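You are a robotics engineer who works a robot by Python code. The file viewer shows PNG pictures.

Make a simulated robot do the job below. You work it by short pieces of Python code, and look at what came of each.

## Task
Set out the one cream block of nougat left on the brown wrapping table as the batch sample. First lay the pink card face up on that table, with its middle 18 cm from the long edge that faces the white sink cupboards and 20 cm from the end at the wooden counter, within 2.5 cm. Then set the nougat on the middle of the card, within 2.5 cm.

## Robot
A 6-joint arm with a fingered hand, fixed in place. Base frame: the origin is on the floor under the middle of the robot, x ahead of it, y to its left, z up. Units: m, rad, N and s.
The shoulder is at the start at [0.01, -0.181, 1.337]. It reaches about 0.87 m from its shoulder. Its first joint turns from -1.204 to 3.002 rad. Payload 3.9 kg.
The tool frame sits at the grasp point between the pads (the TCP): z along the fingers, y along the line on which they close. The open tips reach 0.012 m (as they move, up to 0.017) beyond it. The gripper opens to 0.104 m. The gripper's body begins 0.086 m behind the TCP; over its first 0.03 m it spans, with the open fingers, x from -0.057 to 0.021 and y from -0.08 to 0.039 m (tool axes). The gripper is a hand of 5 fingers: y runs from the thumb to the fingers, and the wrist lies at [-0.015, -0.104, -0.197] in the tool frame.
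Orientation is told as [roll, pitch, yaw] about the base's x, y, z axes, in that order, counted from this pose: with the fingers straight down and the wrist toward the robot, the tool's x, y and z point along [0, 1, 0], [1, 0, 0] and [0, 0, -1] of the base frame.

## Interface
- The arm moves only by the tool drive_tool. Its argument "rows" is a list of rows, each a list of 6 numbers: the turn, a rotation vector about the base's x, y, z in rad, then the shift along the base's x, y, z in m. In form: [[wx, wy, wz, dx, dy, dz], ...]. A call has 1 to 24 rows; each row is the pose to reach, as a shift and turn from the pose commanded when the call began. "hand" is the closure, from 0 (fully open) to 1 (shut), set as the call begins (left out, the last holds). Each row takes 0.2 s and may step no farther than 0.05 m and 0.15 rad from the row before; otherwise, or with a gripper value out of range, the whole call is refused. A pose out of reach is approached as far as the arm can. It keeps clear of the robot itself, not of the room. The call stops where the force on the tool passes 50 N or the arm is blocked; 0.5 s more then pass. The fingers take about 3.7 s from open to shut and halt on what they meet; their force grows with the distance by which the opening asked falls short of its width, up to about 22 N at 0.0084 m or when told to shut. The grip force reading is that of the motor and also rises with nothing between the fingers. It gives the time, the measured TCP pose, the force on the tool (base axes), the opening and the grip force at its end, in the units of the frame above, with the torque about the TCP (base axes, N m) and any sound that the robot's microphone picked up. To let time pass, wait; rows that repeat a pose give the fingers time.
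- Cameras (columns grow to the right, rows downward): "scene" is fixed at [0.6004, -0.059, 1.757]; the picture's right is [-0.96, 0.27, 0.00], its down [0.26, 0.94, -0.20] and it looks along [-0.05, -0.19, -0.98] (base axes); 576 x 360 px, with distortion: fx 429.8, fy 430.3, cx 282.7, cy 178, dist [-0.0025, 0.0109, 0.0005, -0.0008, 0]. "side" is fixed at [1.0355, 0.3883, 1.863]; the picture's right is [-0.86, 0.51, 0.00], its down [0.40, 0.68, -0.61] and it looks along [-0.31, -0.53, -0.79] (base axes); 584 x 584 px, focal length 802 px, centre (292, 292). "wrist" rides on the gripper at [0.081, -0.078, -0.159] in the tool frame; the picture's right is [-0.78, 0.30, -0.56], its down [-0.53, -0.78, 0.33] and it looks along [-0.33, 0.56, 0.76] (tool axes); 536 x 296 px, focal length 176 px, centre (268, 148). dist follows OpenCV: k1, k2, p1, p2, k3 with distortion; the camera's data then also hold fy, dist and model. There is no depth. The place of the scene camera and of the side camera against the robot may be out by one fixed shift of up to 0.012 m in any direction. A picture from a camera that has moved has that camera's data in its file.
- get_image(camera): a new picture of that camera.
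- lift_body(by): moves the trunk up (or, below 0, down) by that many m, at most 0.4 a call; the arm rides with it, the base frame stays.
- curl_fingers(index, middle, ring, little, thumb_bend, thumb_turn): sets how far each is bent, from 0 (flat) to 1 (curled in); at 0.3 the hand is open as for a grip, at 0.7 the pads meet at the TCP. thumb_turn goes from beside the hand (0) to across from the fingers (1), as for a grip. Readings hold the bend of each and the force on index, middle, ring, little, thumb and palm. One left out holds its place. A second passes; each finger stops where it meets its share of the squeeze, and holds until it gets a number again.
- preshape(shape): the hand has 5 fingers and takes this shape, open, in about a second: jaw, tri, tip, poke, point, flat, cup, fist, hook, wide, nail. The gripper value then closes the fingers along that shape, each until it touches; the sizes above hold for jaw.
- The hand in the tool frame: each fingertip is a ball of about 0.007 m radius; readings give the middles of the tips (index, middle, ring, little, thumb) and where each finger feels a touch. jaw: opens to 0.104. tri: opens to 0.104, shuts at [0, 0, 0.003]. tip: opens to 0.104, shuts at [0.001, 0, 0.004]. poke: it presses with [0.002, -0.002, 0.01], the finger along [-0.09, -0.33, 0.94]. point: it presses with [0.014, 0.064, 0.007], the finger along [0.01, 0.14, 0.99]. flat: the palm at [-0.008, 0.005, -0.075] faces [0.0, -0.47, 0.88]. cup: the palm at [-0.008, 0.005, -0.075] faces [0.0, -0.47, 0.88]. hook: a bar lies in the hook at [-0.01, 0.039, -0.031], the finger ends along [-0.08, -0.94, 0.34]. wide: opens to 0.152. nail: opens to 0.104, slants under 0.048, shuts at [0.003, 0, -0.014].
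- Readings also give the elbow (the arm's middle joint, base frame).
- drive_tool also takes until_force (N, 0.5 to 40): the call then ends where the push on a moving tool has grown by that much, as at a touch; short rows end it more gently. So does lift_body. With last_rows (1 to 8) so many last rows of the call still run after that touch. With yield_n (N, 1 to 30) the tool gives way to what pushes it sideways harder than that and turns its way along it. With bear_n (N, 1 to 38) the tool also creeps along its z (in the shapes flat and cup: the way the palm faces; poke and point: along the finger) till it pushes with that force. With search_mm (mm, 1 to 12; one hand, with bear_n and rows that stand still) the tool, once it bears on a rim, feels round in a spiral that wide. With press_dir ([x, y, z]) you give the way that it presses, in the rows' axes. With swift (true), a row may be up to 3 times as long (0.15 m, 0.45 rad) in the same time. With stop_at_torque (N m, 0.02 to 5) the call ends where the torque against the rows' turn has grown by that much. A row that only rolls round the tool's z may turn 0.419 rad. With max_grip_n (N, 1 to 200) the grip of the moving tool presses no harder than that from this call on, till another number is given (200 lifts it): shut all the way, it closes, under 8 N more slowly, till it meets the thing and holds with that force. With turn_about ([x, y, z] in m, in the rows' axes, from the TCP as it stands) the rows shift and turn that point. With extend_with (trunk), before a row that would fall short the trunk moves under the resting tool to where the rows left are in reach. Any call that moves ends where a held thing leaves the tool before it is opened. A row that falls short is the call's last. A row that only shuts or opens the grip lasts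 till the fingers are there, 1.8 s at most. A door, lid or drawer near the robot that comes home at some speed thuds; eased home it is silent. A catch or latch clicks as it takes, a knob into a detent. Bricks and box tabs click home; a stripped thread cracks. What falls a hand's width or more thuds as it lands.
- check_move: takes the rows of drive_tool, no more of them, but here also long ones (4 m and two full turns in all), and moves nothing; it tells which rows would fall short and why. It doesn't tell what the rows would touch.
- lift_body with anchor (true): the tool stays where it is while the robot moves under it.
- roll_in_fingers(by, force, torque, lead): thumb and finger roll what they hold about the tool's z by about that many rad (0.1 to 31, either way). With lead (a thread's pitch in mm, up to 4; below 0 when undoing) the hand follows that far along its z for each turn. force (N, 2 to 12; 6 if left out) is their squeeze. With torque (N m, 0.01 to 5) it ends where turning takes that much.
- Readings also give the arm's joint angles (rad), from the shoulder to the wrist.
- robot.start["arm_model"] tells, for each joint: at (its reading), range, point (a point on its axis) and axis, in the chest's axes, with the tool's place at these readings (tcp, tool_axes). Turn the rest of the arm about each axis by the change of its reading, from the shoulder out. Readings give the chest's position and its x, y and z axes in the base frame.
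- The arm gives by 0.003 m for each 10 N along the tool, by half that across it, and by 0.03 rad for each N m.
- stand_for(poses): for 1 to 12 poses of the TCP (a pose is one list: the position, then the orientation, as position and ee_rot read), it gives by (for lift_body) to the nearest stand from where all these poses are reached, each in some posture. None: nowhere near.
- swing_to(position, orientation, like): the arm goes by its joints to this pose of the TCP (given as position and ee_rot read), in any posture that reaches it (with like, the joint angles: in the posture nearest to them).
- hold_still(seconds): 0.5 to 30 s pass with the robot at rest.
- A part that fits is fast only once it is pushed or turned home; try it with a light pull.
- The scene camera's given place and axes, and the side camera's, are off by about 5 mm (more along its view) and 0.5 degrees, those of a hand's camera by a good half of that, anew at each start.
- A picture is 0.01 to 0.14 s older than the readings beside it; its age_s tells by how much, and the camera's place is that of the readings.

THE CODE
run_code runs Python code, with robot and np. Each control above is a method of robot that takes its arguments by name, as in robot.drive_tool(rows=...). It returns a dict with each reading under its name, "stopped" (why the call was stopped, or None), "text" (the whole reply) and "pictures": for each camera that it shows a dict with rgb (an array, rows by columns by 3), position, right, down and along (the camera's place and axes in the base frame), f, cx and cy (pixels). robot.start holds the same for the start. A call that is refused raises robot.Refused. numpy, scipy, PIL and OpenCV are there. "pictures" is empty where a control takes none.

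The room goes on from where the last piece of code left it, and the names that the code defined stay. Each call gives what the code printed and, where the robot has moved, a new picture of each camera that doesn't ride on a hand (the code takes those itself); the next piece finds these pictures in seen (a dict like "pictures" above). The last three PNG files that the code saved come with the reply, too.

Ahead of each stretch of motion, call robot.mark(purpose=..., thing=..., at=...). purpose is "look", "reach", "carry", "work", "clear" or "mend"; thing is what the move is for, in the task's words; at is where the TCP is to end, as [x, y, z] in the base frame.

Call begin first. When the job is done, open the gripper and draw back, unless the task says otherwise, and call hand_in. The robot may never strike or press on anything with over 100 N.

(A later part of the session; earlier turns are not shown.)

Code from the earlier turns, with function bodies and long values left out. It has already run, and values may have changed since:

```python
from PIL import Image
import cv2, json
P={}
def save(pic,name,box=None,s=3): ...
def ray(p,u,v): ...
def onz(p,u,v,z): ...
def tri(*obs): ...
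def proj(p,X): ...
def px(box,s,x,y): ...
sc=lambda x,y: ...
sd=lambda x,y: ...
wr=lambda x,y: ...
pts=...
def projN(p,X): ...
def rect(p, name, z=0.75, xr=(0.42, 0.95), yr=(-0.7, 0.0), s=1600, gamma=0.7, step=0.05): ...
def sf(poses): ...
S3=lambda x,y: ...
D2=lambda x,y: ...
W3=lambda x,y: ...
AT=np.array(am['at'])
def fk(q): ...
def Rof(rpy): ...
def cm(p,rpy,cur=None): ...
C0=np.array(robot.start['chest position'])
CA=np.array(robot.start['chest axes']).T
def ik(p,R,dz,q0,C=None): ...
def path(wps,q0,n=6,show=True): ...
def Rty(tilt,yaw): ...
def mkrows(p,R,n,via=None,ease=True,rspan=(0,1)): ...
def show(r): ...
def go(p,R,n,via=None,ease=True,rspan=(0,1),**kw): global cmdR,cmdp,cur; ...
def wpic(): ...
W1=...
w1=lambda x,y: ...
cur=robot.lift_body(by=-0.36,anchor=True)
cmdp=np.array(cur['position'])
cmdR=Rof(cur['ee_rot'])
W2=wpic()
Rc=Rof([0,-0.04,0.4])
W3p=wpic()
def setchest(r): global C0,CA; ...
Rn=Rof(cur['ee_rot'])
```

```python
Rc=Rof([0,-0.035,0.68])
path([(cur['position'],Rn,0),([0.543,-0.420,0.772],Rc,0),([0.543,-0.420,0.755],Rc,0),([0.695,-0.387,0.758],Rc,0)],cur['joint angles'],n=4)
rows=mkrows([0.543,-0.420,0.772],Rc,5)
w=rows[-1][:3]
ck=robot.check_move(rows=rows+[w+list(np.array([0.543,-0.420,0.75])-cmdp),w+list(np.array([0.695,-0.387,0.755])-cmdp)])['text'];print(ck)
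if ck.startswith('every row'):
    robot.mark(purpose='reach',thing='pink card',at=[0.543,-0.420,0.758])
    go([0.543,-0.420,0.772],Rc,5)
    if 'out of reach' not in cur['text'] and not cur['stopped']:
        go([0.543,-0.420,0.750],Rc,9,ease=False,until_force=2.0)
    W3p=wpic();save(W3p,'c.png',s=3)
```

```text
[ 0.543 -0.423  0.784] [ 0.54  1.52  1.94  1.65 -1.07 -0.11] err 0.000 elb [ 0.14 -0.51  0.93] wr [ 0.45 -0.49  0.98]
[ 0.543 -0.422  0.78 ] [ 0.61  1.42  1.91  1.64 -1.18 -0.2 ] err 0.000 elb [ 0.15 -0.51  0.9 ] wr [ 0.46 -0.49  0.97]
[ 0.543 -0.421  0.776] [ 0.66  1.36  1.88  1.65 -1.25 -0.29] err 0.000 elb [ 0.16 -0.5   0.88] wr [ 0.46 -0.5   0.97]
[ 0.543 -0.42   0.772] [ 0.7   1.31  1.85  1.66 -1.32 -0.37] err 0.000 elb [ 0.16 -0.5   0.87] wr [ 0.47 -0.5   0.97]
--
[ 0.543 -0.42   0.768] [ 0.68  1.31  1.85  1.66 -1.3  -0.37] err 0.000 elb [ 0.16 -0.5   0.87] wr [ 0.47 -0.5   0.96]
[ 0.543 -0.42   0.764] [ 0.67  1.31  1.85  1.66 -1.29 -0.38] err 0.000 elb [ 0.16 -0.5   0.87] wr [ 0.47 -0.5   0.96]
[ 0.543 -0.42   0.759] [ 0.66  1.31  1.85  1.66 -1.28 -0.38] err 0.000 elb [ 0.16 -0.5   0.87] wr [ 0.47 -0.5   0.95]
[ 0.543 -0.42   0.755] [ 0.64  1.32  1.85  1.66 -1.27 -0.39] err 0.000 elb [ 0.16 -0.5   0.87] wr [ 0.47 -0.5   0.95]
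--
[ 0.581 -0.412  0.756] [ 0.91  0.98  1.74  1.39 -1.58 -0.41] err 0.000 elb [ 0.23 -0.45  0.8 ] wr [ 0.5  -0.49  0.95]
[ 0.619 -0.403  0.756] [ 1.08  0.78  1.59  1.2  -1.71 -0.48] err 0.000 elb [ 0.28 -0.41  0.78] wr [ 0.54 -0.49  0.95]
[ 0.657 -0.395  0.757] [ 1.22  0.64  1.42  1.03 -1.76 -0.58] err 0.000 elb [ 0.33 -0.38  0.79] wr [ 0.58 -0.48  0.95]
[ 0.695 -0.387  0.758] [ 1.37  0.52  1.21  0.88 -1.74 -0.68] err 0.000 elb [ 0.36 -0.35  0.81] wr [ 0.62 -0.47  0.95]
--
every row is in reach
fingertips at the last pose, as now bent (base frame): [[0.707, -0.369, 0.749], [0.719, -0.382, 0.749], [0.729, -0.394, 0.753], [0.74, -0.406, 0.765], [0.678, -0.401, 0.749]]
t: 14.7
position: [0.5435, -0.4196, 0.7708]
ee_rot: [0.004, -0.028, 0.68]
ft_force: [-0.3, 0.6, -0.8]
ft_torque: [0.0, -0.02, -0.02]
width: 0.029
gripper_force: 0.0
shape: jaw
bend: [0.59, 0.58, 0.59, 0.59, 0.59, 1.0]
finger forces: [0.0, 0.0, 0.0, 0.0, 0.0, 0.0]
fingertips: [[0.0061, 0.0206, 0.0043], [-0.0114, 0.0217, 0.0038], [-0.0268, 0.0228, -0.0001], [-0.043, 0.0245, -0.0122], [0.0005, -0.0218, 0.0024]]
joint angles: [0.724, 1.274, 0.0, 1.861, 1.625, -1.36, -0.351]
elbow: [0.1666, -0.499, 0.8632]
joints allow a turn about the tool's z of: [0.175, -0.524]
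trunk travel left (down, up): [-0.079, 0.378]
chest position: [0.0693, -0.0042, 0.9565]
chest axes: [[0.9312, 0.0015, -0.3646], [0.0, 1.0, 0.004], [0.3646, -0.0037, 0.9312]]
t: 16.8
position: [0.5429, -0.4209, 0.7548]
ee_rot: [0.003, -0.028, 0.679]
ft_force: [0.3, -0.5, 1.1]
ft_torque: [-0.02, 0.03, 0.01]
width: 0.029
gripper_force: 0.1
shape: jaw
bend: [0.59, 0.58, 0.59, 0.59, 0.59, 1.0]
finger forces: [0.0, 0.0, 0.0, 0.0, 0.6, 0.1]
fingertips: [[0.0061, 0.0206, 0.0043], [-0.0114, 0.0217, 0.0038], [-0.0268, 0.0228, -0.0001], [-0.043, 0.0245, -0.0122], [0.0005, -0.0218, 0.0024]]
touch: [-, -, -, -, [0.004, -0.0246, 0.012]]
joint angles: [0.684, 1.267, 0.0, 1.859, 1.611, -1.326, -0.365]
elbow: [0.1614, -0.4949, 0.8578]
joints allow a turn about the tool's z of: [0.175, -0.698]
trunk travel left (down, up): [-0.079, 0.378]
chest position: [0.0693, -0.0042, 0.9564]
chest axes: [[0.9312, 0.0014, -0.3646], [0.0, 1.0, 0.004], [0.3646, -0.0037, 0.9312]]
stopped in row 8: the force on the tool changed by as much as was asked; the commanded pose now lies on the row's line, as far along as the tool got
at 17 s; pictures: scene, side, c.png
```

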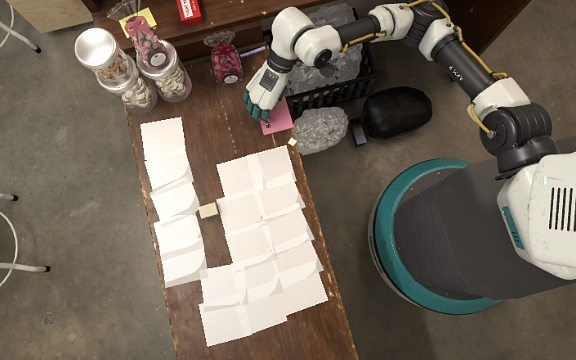

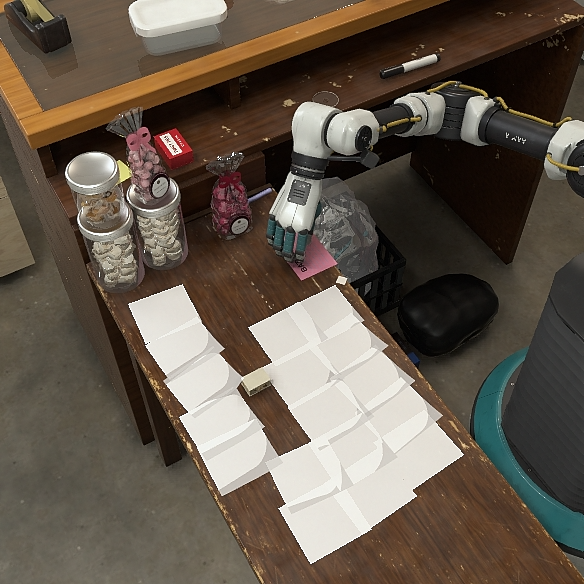

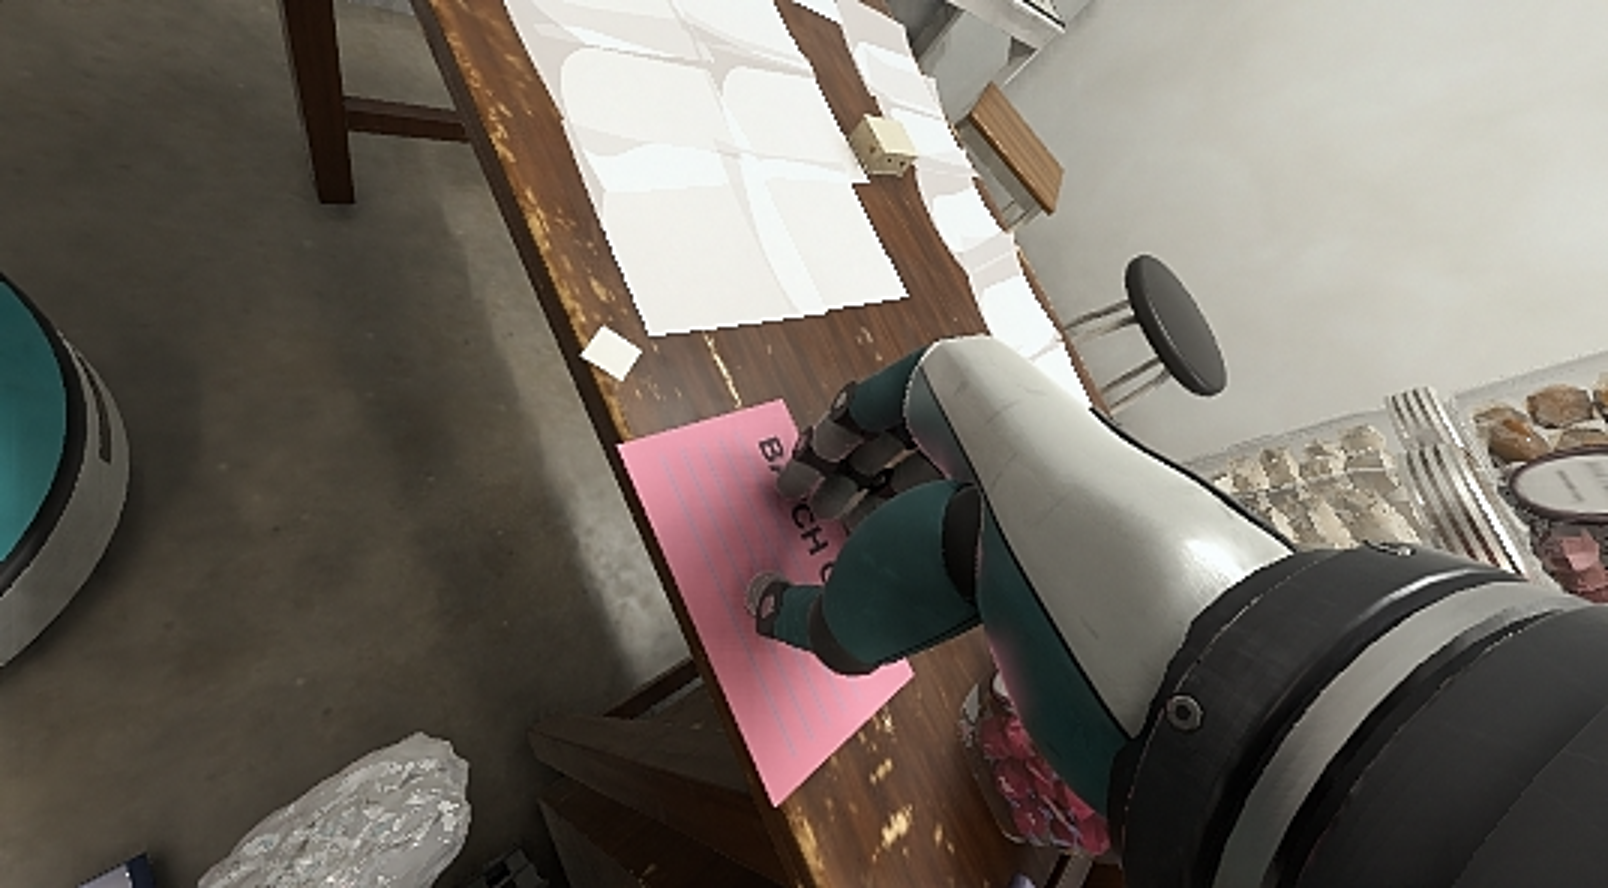

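```python
def upright(p,name,az,el=0,f=900,size=(1200,800)):
    a=np.array([np.cos(az)*np.cos(el),np.sin(az)*np.cos(el),np.sin(el)]);r=np.array([np.sin(az),-np.cos(az),0]);d=np.cross(a,r)
    U,V=np.meshgrid((np.arange(size[0])-size[0]/2)/f,(np.arange(size[1])-size[1]/2)/f)
    X=p['position']+a+U[...,None]*r+V[...,None]*d
    u,v=projN(p,X);Image.fromarray(cv2.remap(p['rgb'],u.astype('f4'),v.astype('f4'),cv2.INTER_CUBIC)).save(name)
upright(W3p,'a.png',0.45,-0.1,f=1200)
for x,y in [(925,62),(1065,30),(960,115)]: print(ray(W3p,x/3,y/3)[1],onz(W3p,x/3,y/3,0))
print(onz(*w1(925,130),0),onz(*w1(1080,355),0))
```

```text
[ 0.8038  0.5214 -0.2865] [2.9879 1.2503 0.    ]
[ 0.8889  0.4367 -0.1383] [ 6.2948  2.4713 -0.    ]
[ 0.8476  0.4413 -0.2946] [3.0533 0.9563 0.    ]
[ 2.8444  0.1739 -0.    ] [ 2.8561 -1.0112  0.    ]
at 17 s; pictures: a.png
```

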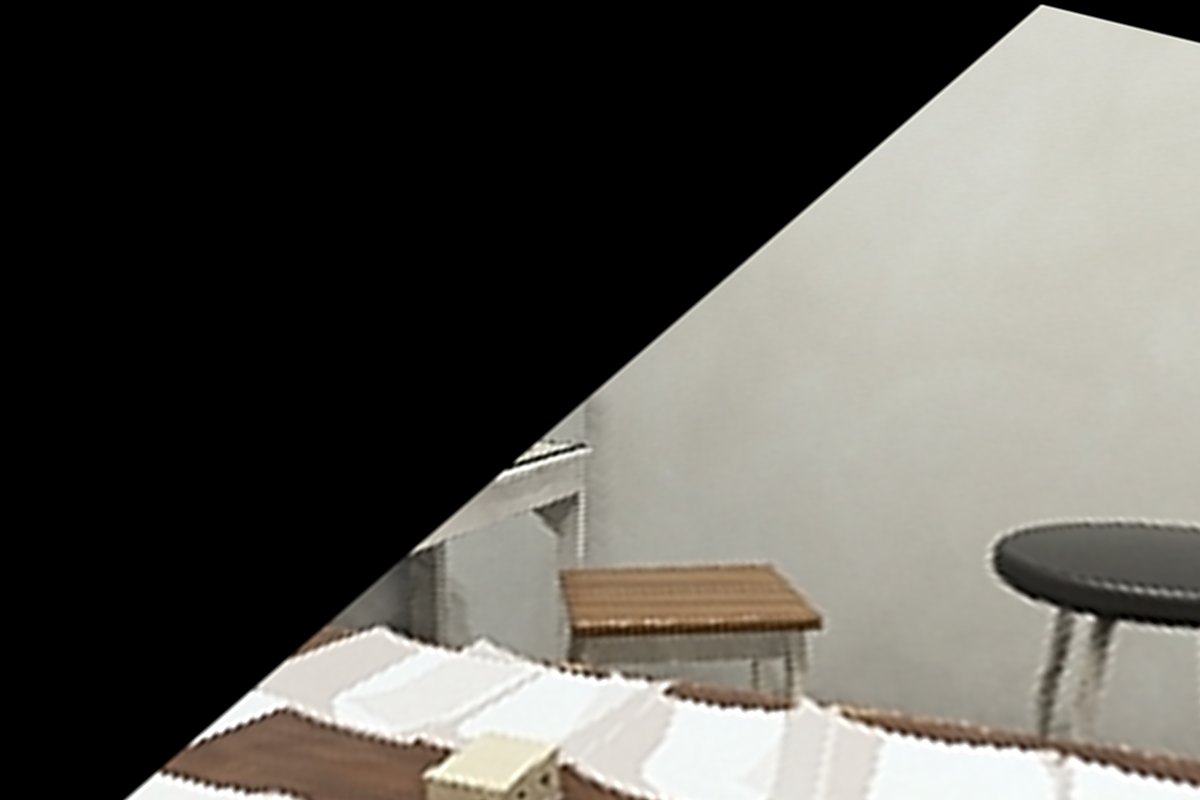

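```python
ZT=0.742
ps=cmdp.copy()
Rs=Rof([0,0.0,0.68])
pe=ps+[0.159,0.033,0]
robot.mark(purpose='carry',thing='pink card',at=[float(x) for x in pe])
pm=ps+[0.06,0.008,0]
ck=robot.check_move(rows=mkrows(pm,Rs,12,rspan=(0,0.15)))['text'];print(ck)
if ck.startswith('every row'):
    go(pm,Rs,12,rspan=(0,0.15),bear_n=4,press_dir=[0,0,-1])
    W4=wpic();save(W4,'c.png',s=3)
```

```text
every row is in reach
fingertips at the last pose, as now bent (base frame): [[0.615, -0.394, 0.751], [0.627, -0.407, 0.751], [0.637, -0.419, 0.755], [0.648, -0.431, 0.767], [0.586, -0.426, 0.752]]
t: 19.8
position: [0.6022, -0.4119, 0.7532]
ee_rot: [0.0, -0.008, 0.681]
ft_force: [0.6, -0.6, 0.2]
ft_torque: [-0.03, -0.01, -0.04]
width: 0.0281
gripper_force: 0.1
shape: jaw
bend: [0.59, 0.58, 0.59, 0.59, 0.59, 1.0]
finger forces: [0.0, 0.0, 0.1, 0.1, 0.1, 0.0]
fingertips: [[0.0061, 0.0206, 0.0043], [-0.0114, 0.0217, 0.0038], [-0.0268, 0.0228, -0.0001], [-0.043, 0.0245, -0.0122], [0.0005, -0.0218, 0.0024]]
joint angles: [1.035, 0.829, 0.0, 1.648, 1.23, -1.71, -0.452]
elbow: [0.2669, -0.4253, 0.7851]
joints allow a turn about the tool's z of: [1.92, -0.524]
trunk travel left (down, up): [-0.079, 0.378]
chest position: [0.07, -0.0037, 0.9559]
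chest axes: [[0.9309, 0.0014, -0.3652], [0.0, 1.0, 0.0037], [0.3652, -0.0034, 0.9309]]
at 20 s; pictures: scene, side, c.png
```

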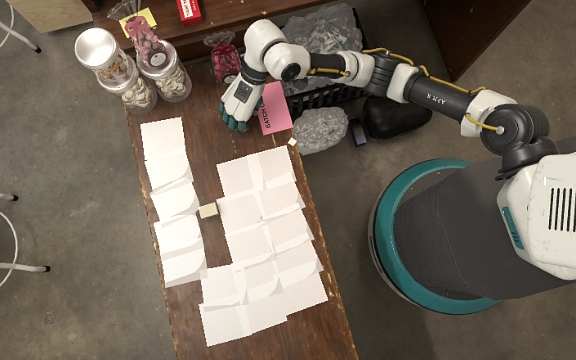

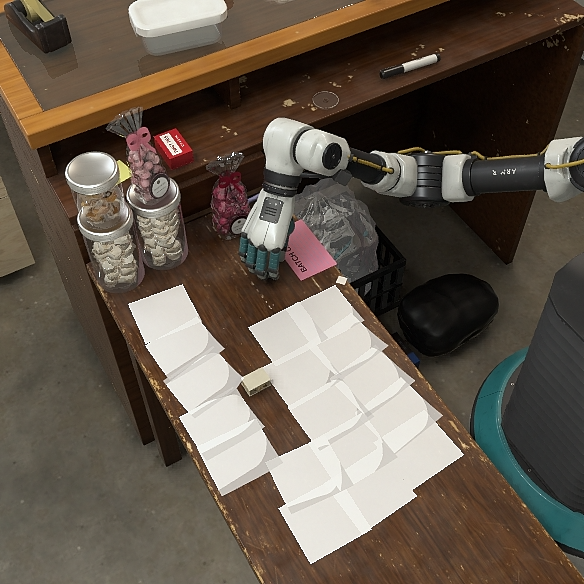

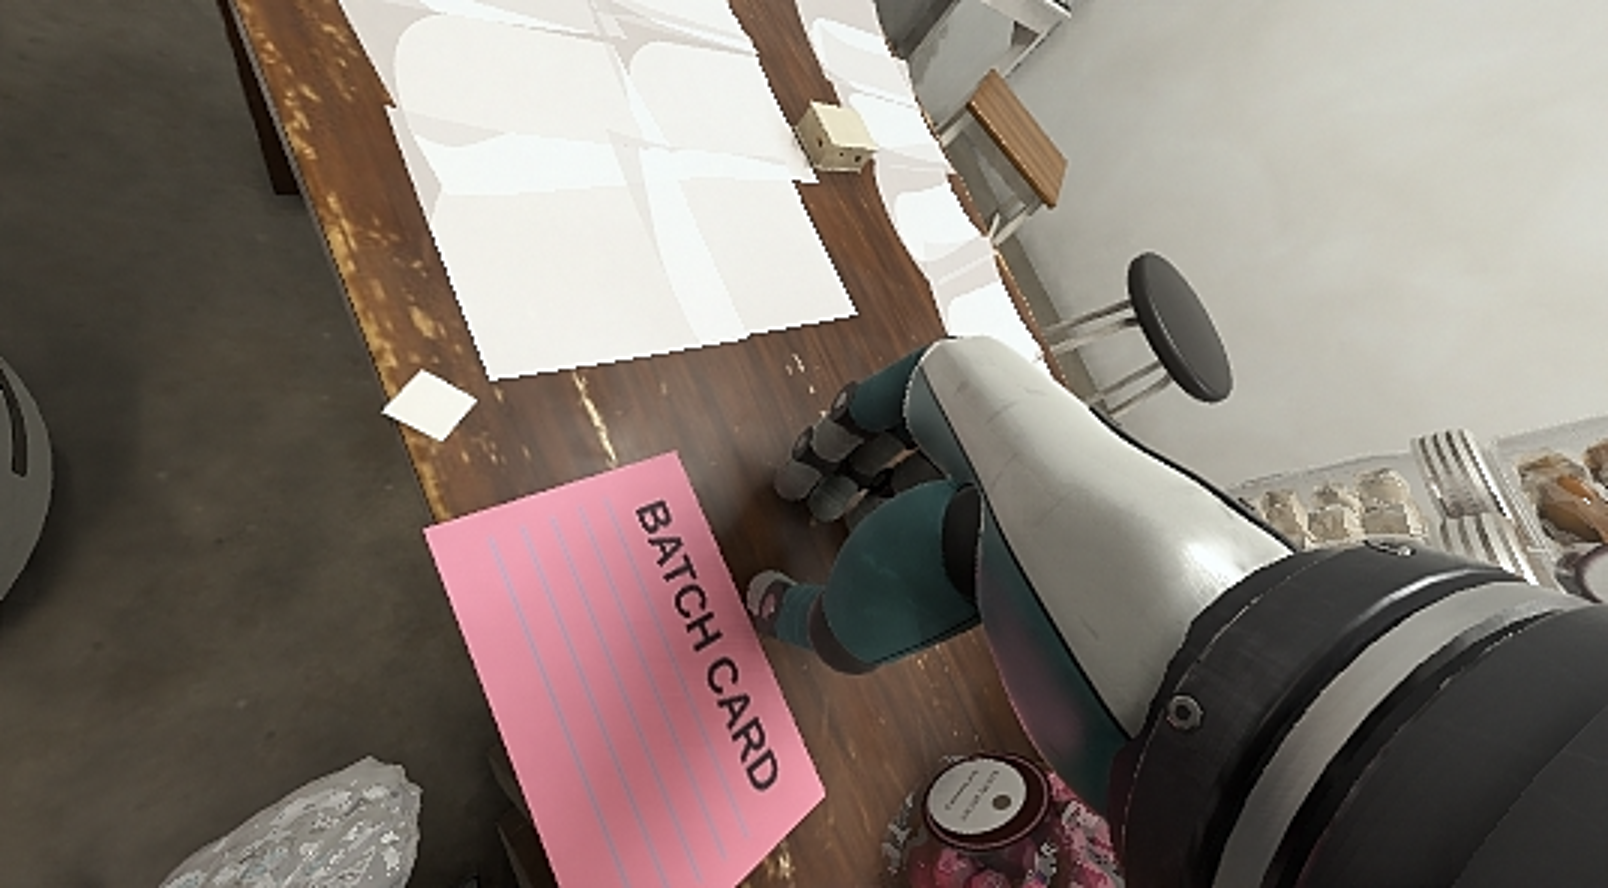

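```python
def pinkmask(p):
    a=p['rgb'].astype(int);return ((a[...,0]>150)&(a[...,0]-a[...,1]>45)&(a[...,2]-a[...,1]>5)&(a[...,1]>85)).astype('u1')
def card(p,z=0.742):
    m=pinkmask(p);n,l,st,ce=cv2.connectedComponentsWithStats(m);k=1+np.argmax(st[1:,4])
    c=max(cv2.findContours((l==k).astype('u1'),cv2.RETR_EXTERNAL,cv2.CHAIN_APPROX_NONE)[0],key=len)[:,0]
    X=np.array([onz(p,u,v,z)[:2] for u,v in c]).astype('f4')
    r=cv2.minAreaRect(X*1000);return np.round(np.r_[r[0],r[1],r[2]],1)
print(card(P['side']),card(P['scene']),card(P['wrist']))
for nm,W,cs in [('W1',W1,[(557,523),(689,432),(743,749),(561,415)]),('W3',W3p,[(617,445),(781,398),(914,675),(649,337)]),('W4',W4,[(423,528),(676,450),(825,797),(491,382)])]:
    print(nm,[onz(W,x/3-.5,y/3-.5,0.744)[:2] for x,y in cs])
print(cur.keys())
save(W4,'c.png',box=(220,120,320,240),s=8);save(seen['side'],'b.png',box=(210,190,350,300),s=8)
```

```text
[ 534.7 -432.   126.3   76.    89.8] [ 522.5 -440.1  124.6   75.3   89.8] [ 540.6 -427.    73.5  124.     0.1]
W1 [array([ 0.5014, -0.3644]), array([ 0.5783, -0.3643]), array([ 0.5013, -0.4914]), array([ 0.5317, -0.326 ])]
W3 [array([ 0.5001, -0.3649]), array([ 0.5756, -0.3642]), array([ 0.5761, -0.4914]), array([ 0.5286, -0.3274])]
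W4 [array([ 0.5021, -0.3629]), array([ 0.5776, -0.363 ]), array([ 0.5764, -0.4891]), array([ 0.5304, -0.3261])]
dict_keys(['stopped', 'text', 't', 'position', 'ee_rot', 'ft_force', 'ft_torque', 'width', 'gripper_force', 'shape', 'bend', 'finger forces', 'fingertips', 'joint angles', 'elbow', "joints allow a turn about the tool's z of", 'trunk travel left (down, up)', 'chest position', 'chest axes', 'pictures'])
at 20 s; pictures: c.png, b.png
```

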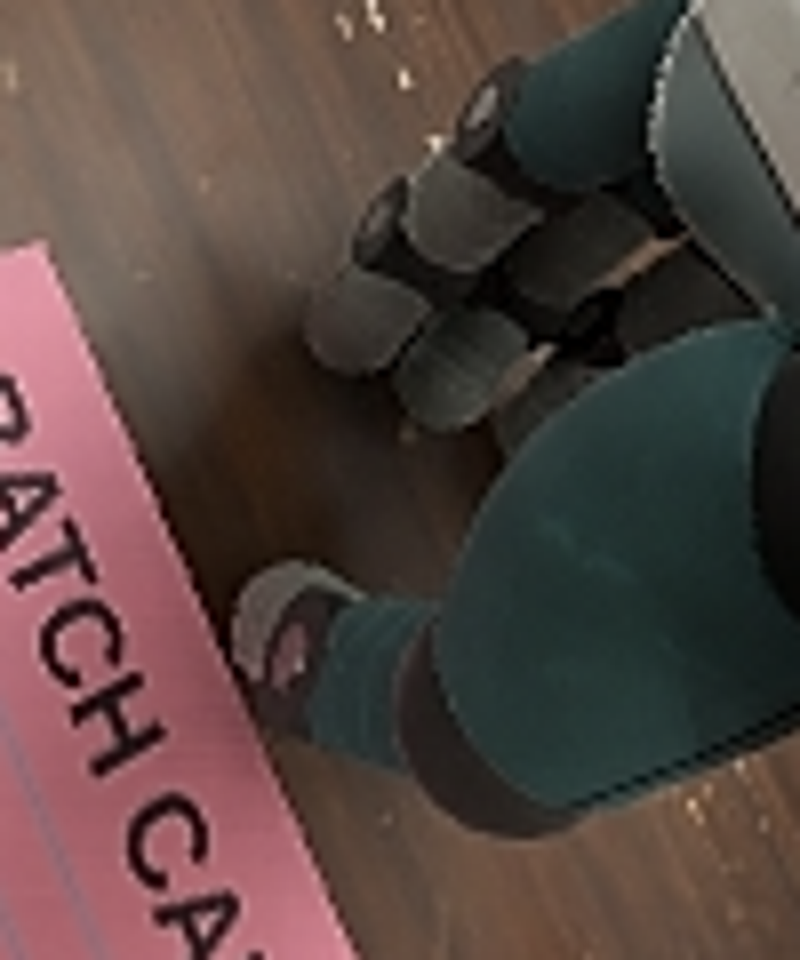

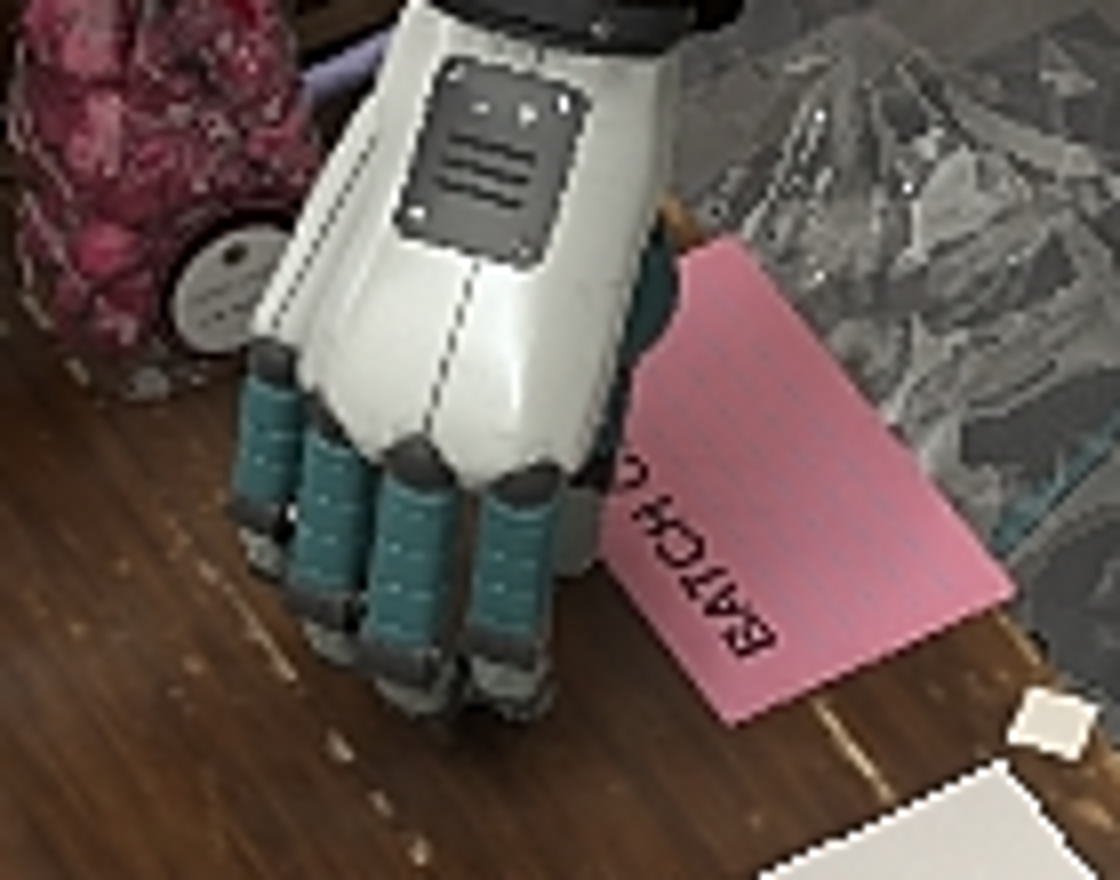

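```python
def sync(r):
    global cur,cmdp,cmdR
    cur=r;cmdp=np.array(r['position']);cmdR=Rof(r['ee_rot']);setchest(r)
robot.mark(purpose='mend',thing='pink card',at=[0.46,-0.435,0.75])
r=robot.lift_body(by=0.04);print(r['position'],r['stopped'])
r=robot.lift_body(by=0.13,anchor=True);print(r['position'],r['stopped'])
r=robot.curl_fingers(index=0.13,middle=0.12,ring=0.13,little=0.12,thumb_bend=0.1,thumb_turn=0.1);print(r['text'])
sync(r)
W5=wpic();save(W5,'c.png',s=3)
```

```text
[0.6039, -0.4123, 0.7911] None
[0.6027, -0.4119, 0.791] None
t: 24.8
position: [0.6016, -0.4127, 0.7914]
ee_rot: [-0.002, -0.003, 0.679]
ft_force: [0.6, 0.0, 0.2]
mean force: [0.17, -0.04, -0.04]
ft_torque: [0.0, 0.01, -0.01]
width: 0.1304
gripper_force: 0.1
shape: fingers
bend: [0.26, 0.24, 0.25, 0.27, 0.09, 0.79]
finger forces: [0.0, 0.0, 0.0, 0.0, 0.0, 0.0]
fingertips: [[0.0085, 0.0663, -0.0012], [-0.0107, 0.067, 0.0032], [-0.0292, 0.0665, -0.0043], [-0.0464, 0.0601, -0.022], [0.0324, -0.0749, -0.0102]]
joint angles: [0.819, 0.548, 0.0, 1.162, 0.929, -1.48, -0.84]
elbow: [0.2473, -0.3556, 0.9404]
trunk travel left (down, up): [-0.249, 0.208]
chest position: [0.0036, -0.0034, 1.1425]
chest axes: [[0.9932, 0.0004, -0.1168], [0.0, 1.0, 0.0034], [0.1168, -0.0034, 0.9931]]
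at 25 s; pictures: scene, side, c.png
```

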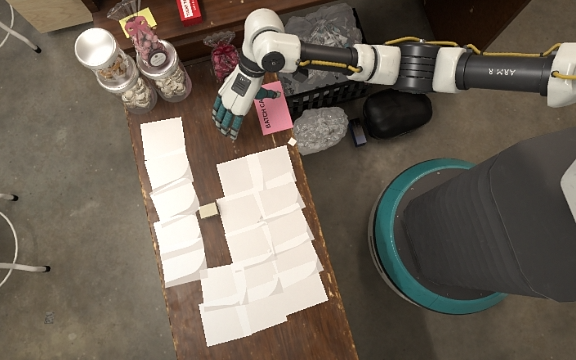

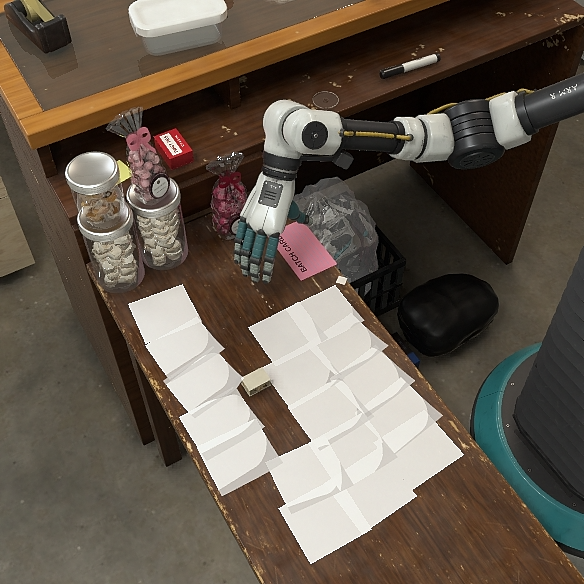

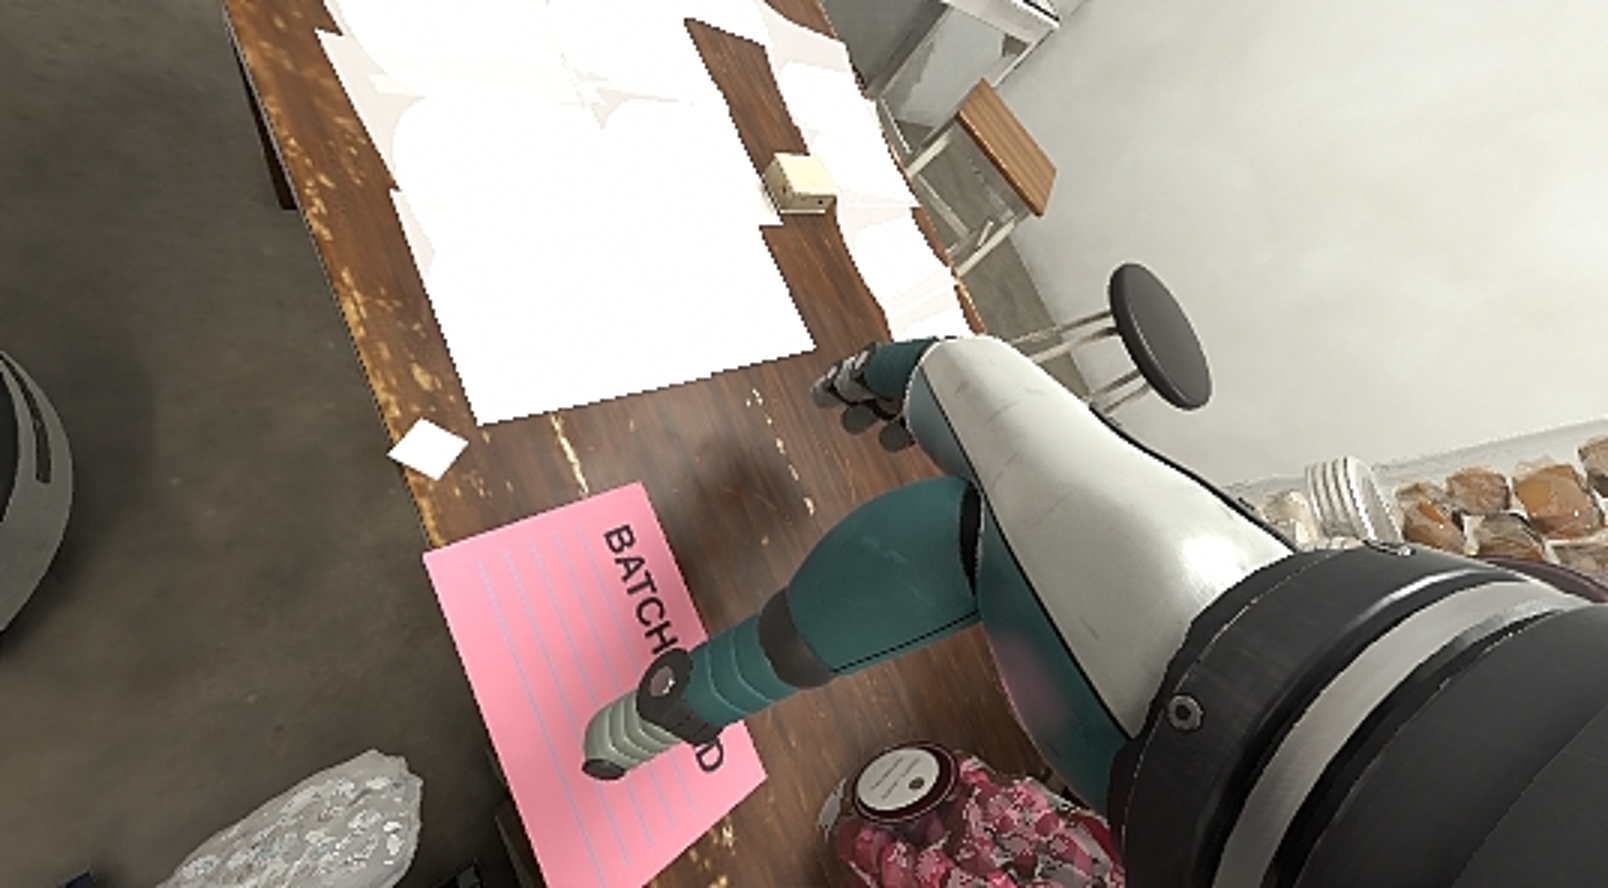

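```python
import time
time.sleep(2.2)
r=robot.get_image(camera='wrist');print(r['text'])
print(robot.check_move(rows=[[0,0,0,0,0,0]])['text'])
save(r['pictures']['wrist'],'c.png',s=3)
save(robot.get_image(camera='side')['pictures']['side'],'b.png',box=(210,170,350,300),s=8)
```

```text
taken
every row is in reach
fingertips at the last pose, as now bent (base frame): [[0.65, -0.364, 0.794], [0.663, -0.377, 0.79], [0.673, -0.392, 0.797], [0.678, -0.41, 0.815], [0.522, -0.433, 0.802]]
at 25 s; pictures: scene, side, c.png, b.png
```

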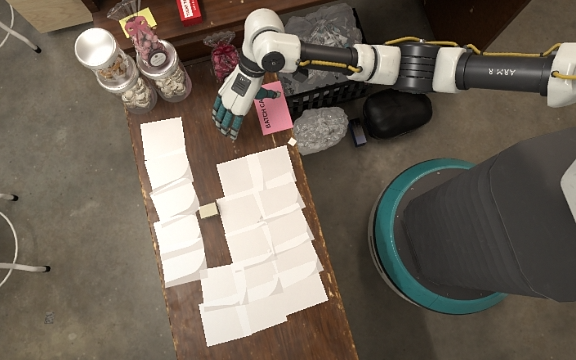

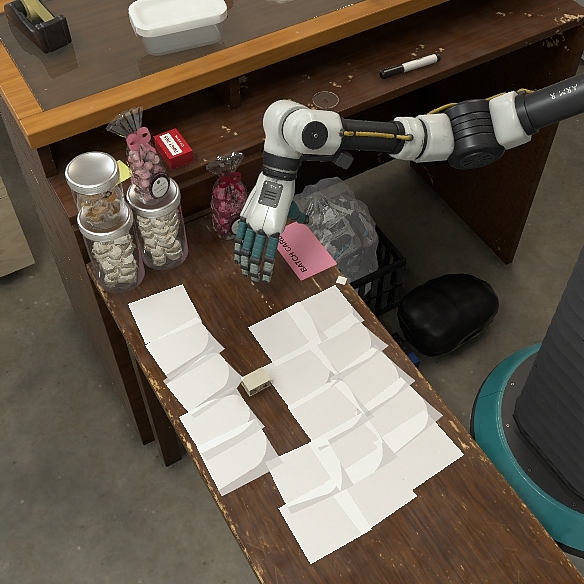

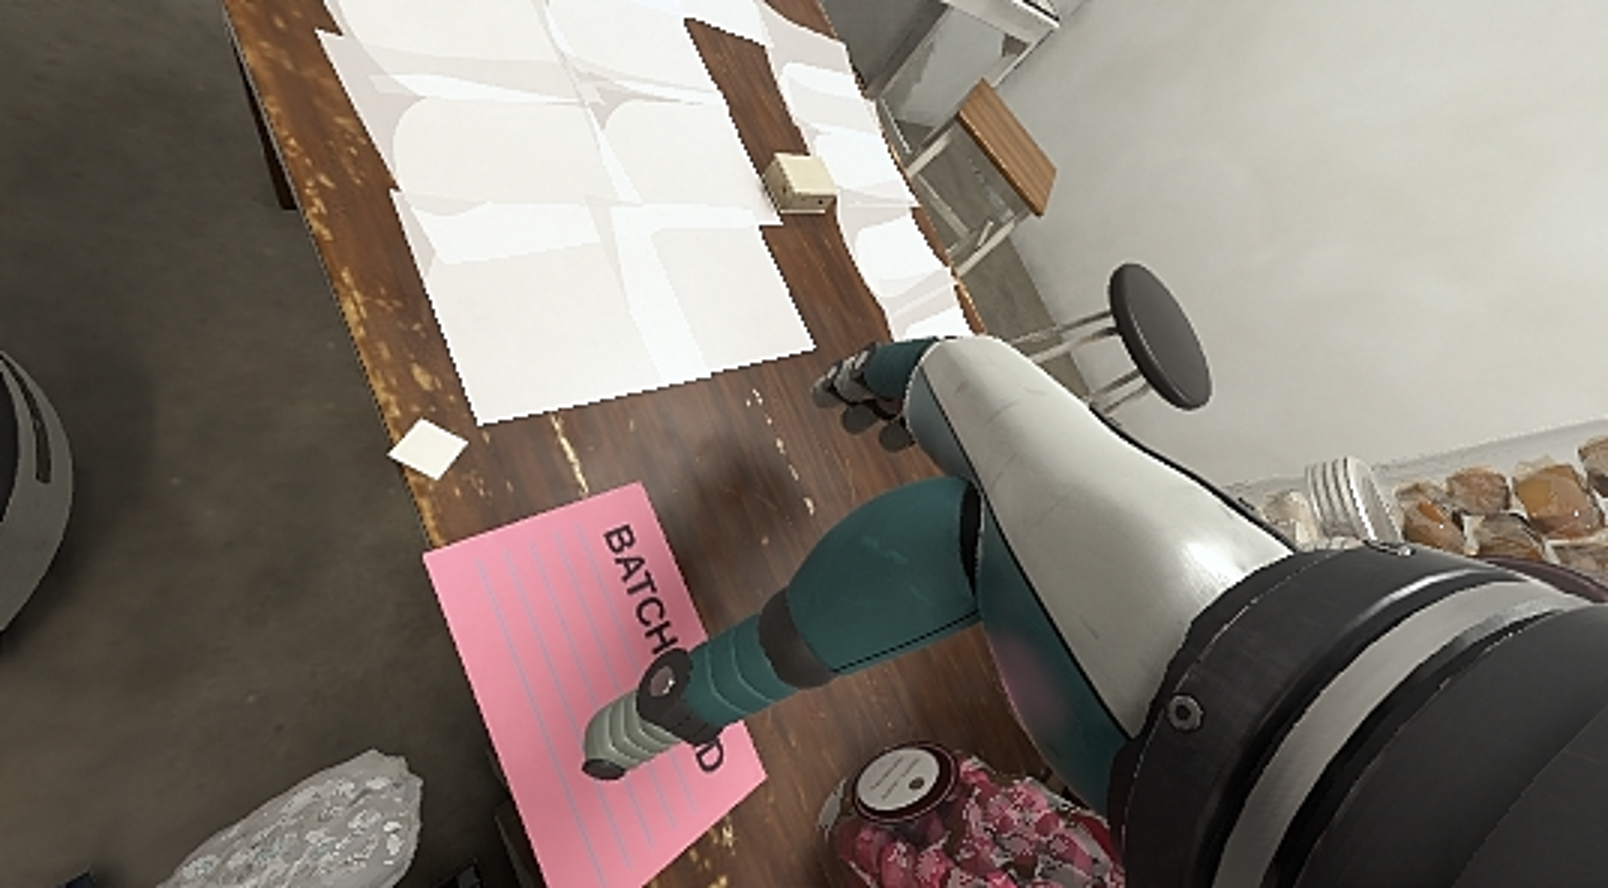

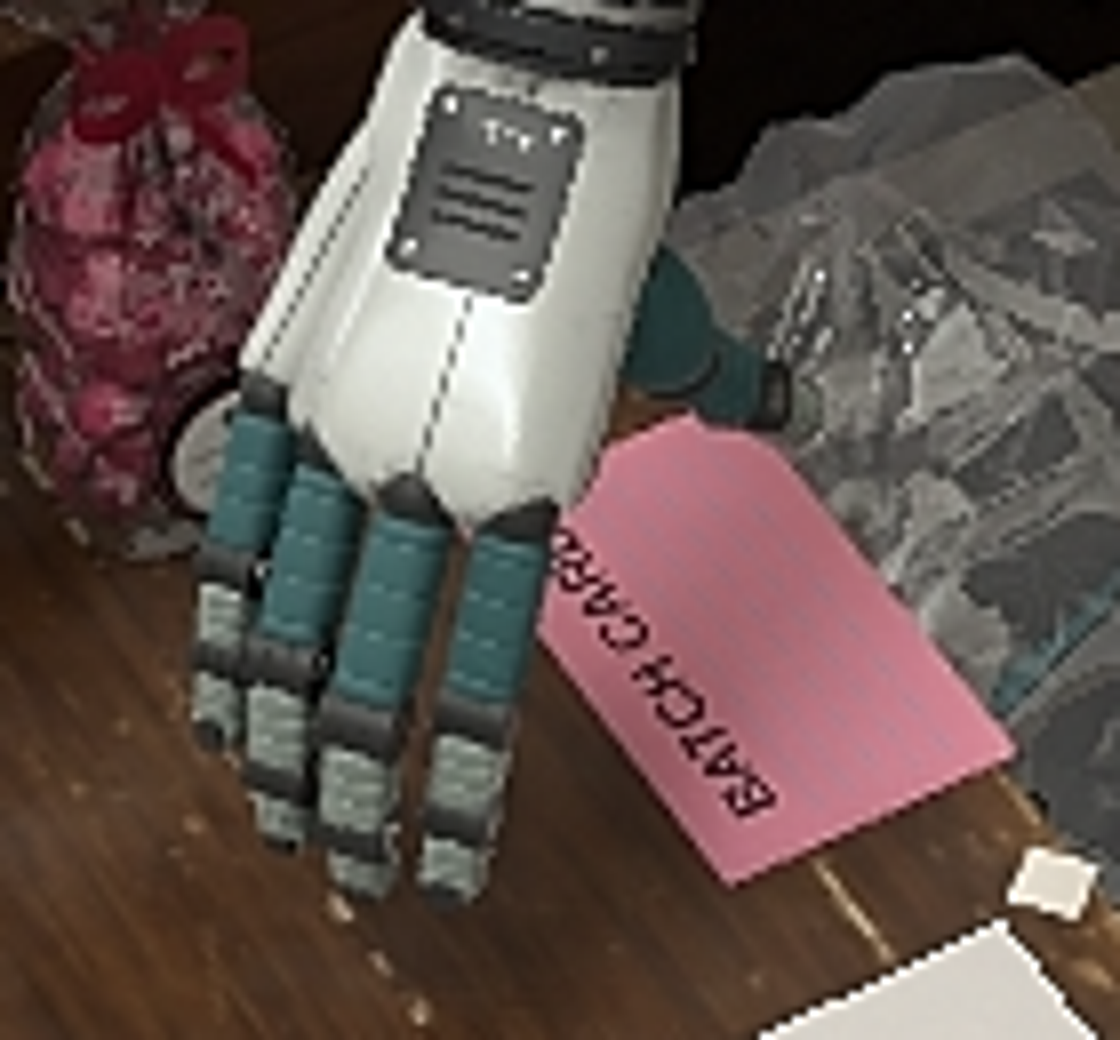

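```python
Rs=Rof([0,0,0.25])
pa=[0.462,-0.445,0.768]
path([(cur['position'],cmdR,0),(pa,Rs,0),([0.462,-0.445,0.742],Rs,0),([0.622,-0.412,0.742],Rs,0)],cur['joint angles'],n=3)
ck=robot.check_move(rows=mkrows(pa,Rs,9,via=[[0.5,-0.435,0.79]]))['text'];print(ck)
if ck.startswith('every row'):
    go(pa,Rs,9,via=[[0.5,-0.435,0.79]])
    W6=wpic();save(W6,'c.png',s=3)
    save(robot.get_image(camera='side')['pictures']['side'],'b.png',box=(240,160,390,300),s=8)
```

```text
[ 0.555 -0.423  0.784] [ 0.55  0.69  1.45  1.02 -1.37 -0.59] err 0.000 elb [ 0.18 -0.39  0.92] wr [ 0.47 -0.49  0.98]
[ 0.509 -0.434  0.776] [ 0.29  0.86  1.68  1.08 -1.19 -0.32] err 0.000 elb [ 0.11 -0.43  0.93] wr [ 0.42 -0.49  0.97]
[ 0.462 -0.445  0.768] [-0.05  1.11  1.85  1.08 -0.89  0.  ] err 0.000 elb [ 0.05 -0.48  0.99] wr [ 0.36 -0.49  0.97]
--
[ 0.462 -0.445  0.759] [-0.04  1.08  1.84  1.07 -0.9  -0.02] err 0.000 elb [ 0.05 -0.47  0.98] wr [ 0.36 -0.49  0.96]
[ 0.462 -0.445  0.751] [-0.02  1.04  1.82  1.05 -0.91 -0.04] err 0.000 elb [ 0.05 -0.46  0.97] wr [ 0.36 -0.49  0.95]
[ 0.462 -0.445  0.742] [-0.02  1.01  1.8   1.04 -0.92 -0.07] err 0.000 elb [ 0.05 -0.46  0.96] wr [ 0.36 -0.49  0.94]
--
[ 0.515 -0.434  0.742] [ 0.28  0.76  1.64  0.9  -1.14 -0.22] err 0.000 elb [ 0.11 -0.41  0.91] wr [ 0.42 -0.47  0.94]
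[ 0.569 -0.423  0.742] [ 0.51  0.59  1.43  0.77 -1.23 -0.34] err 0.000 elb [ 0.18 -0.36  0.9 ] wr [ 0.47 -0.46  0.94]
[ 0.622 -0.412  0.742] [ 0.72  0.46  1.16  0.66 -1.21 -0.45] err 0.000 elb [ 0.24 -0.33  0.91] wr [ 0.52 -0.45  0.94]
--
every row is in reach
fingertips at the last pose, as now bent (base frame): [[0.526, -0.42, 0.77], [0.533, -0.438, 0.766], [0.535, -0.456, 0.773], [0.533, -0.474, 0.791], [0.381, -0.43, 0.779]]
t: 27.2
position: [0.4639, -0.4436, 0.7697]
ee_rot: [0.002, -0.005, 0.252]
ft_force: [-0.4, -0.3, 0.7]
ft_torque: [0.04, 0.02, -0.02]
width: 0.1558
gripper_force: 0.0
shape: fingers
bend: [0.13, 0.12, 0.13, 0.11, 0.15, 0.29]
finger forces: [0.0, 0.1, 0.1, 0.1, 0.0, 0.0]
fingertips: [[0.0095, 0.0823, -0.0102], [-0.0113, 0.0894, -0.0061], [-0.0298, 0.0827, -0.0101], [-0.0487, 0.0699, -0.0284], [0.0937, -0.0594, -0.0528]]
joint angles: [-0.016, 1.079, 0.0, 1.861, 1.061, -0.929, 0.002]
elbow: [0.0514, -0.4742, 0.9803]
joints allow a turn about the tool's z of: [2.094, -1.396]
trunk travel left (down, up): [-0.249, 0.208]
chest position: [0.0023, -0.004, 1.1435]
chest axes: [[0.9933, 0.0005, -0.1155], [0.0, 1.0, 0.0039], [0.1155, -0.0039, 0.9933]]
at 27 s; pictures: scene, side, c.png, b.png
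```

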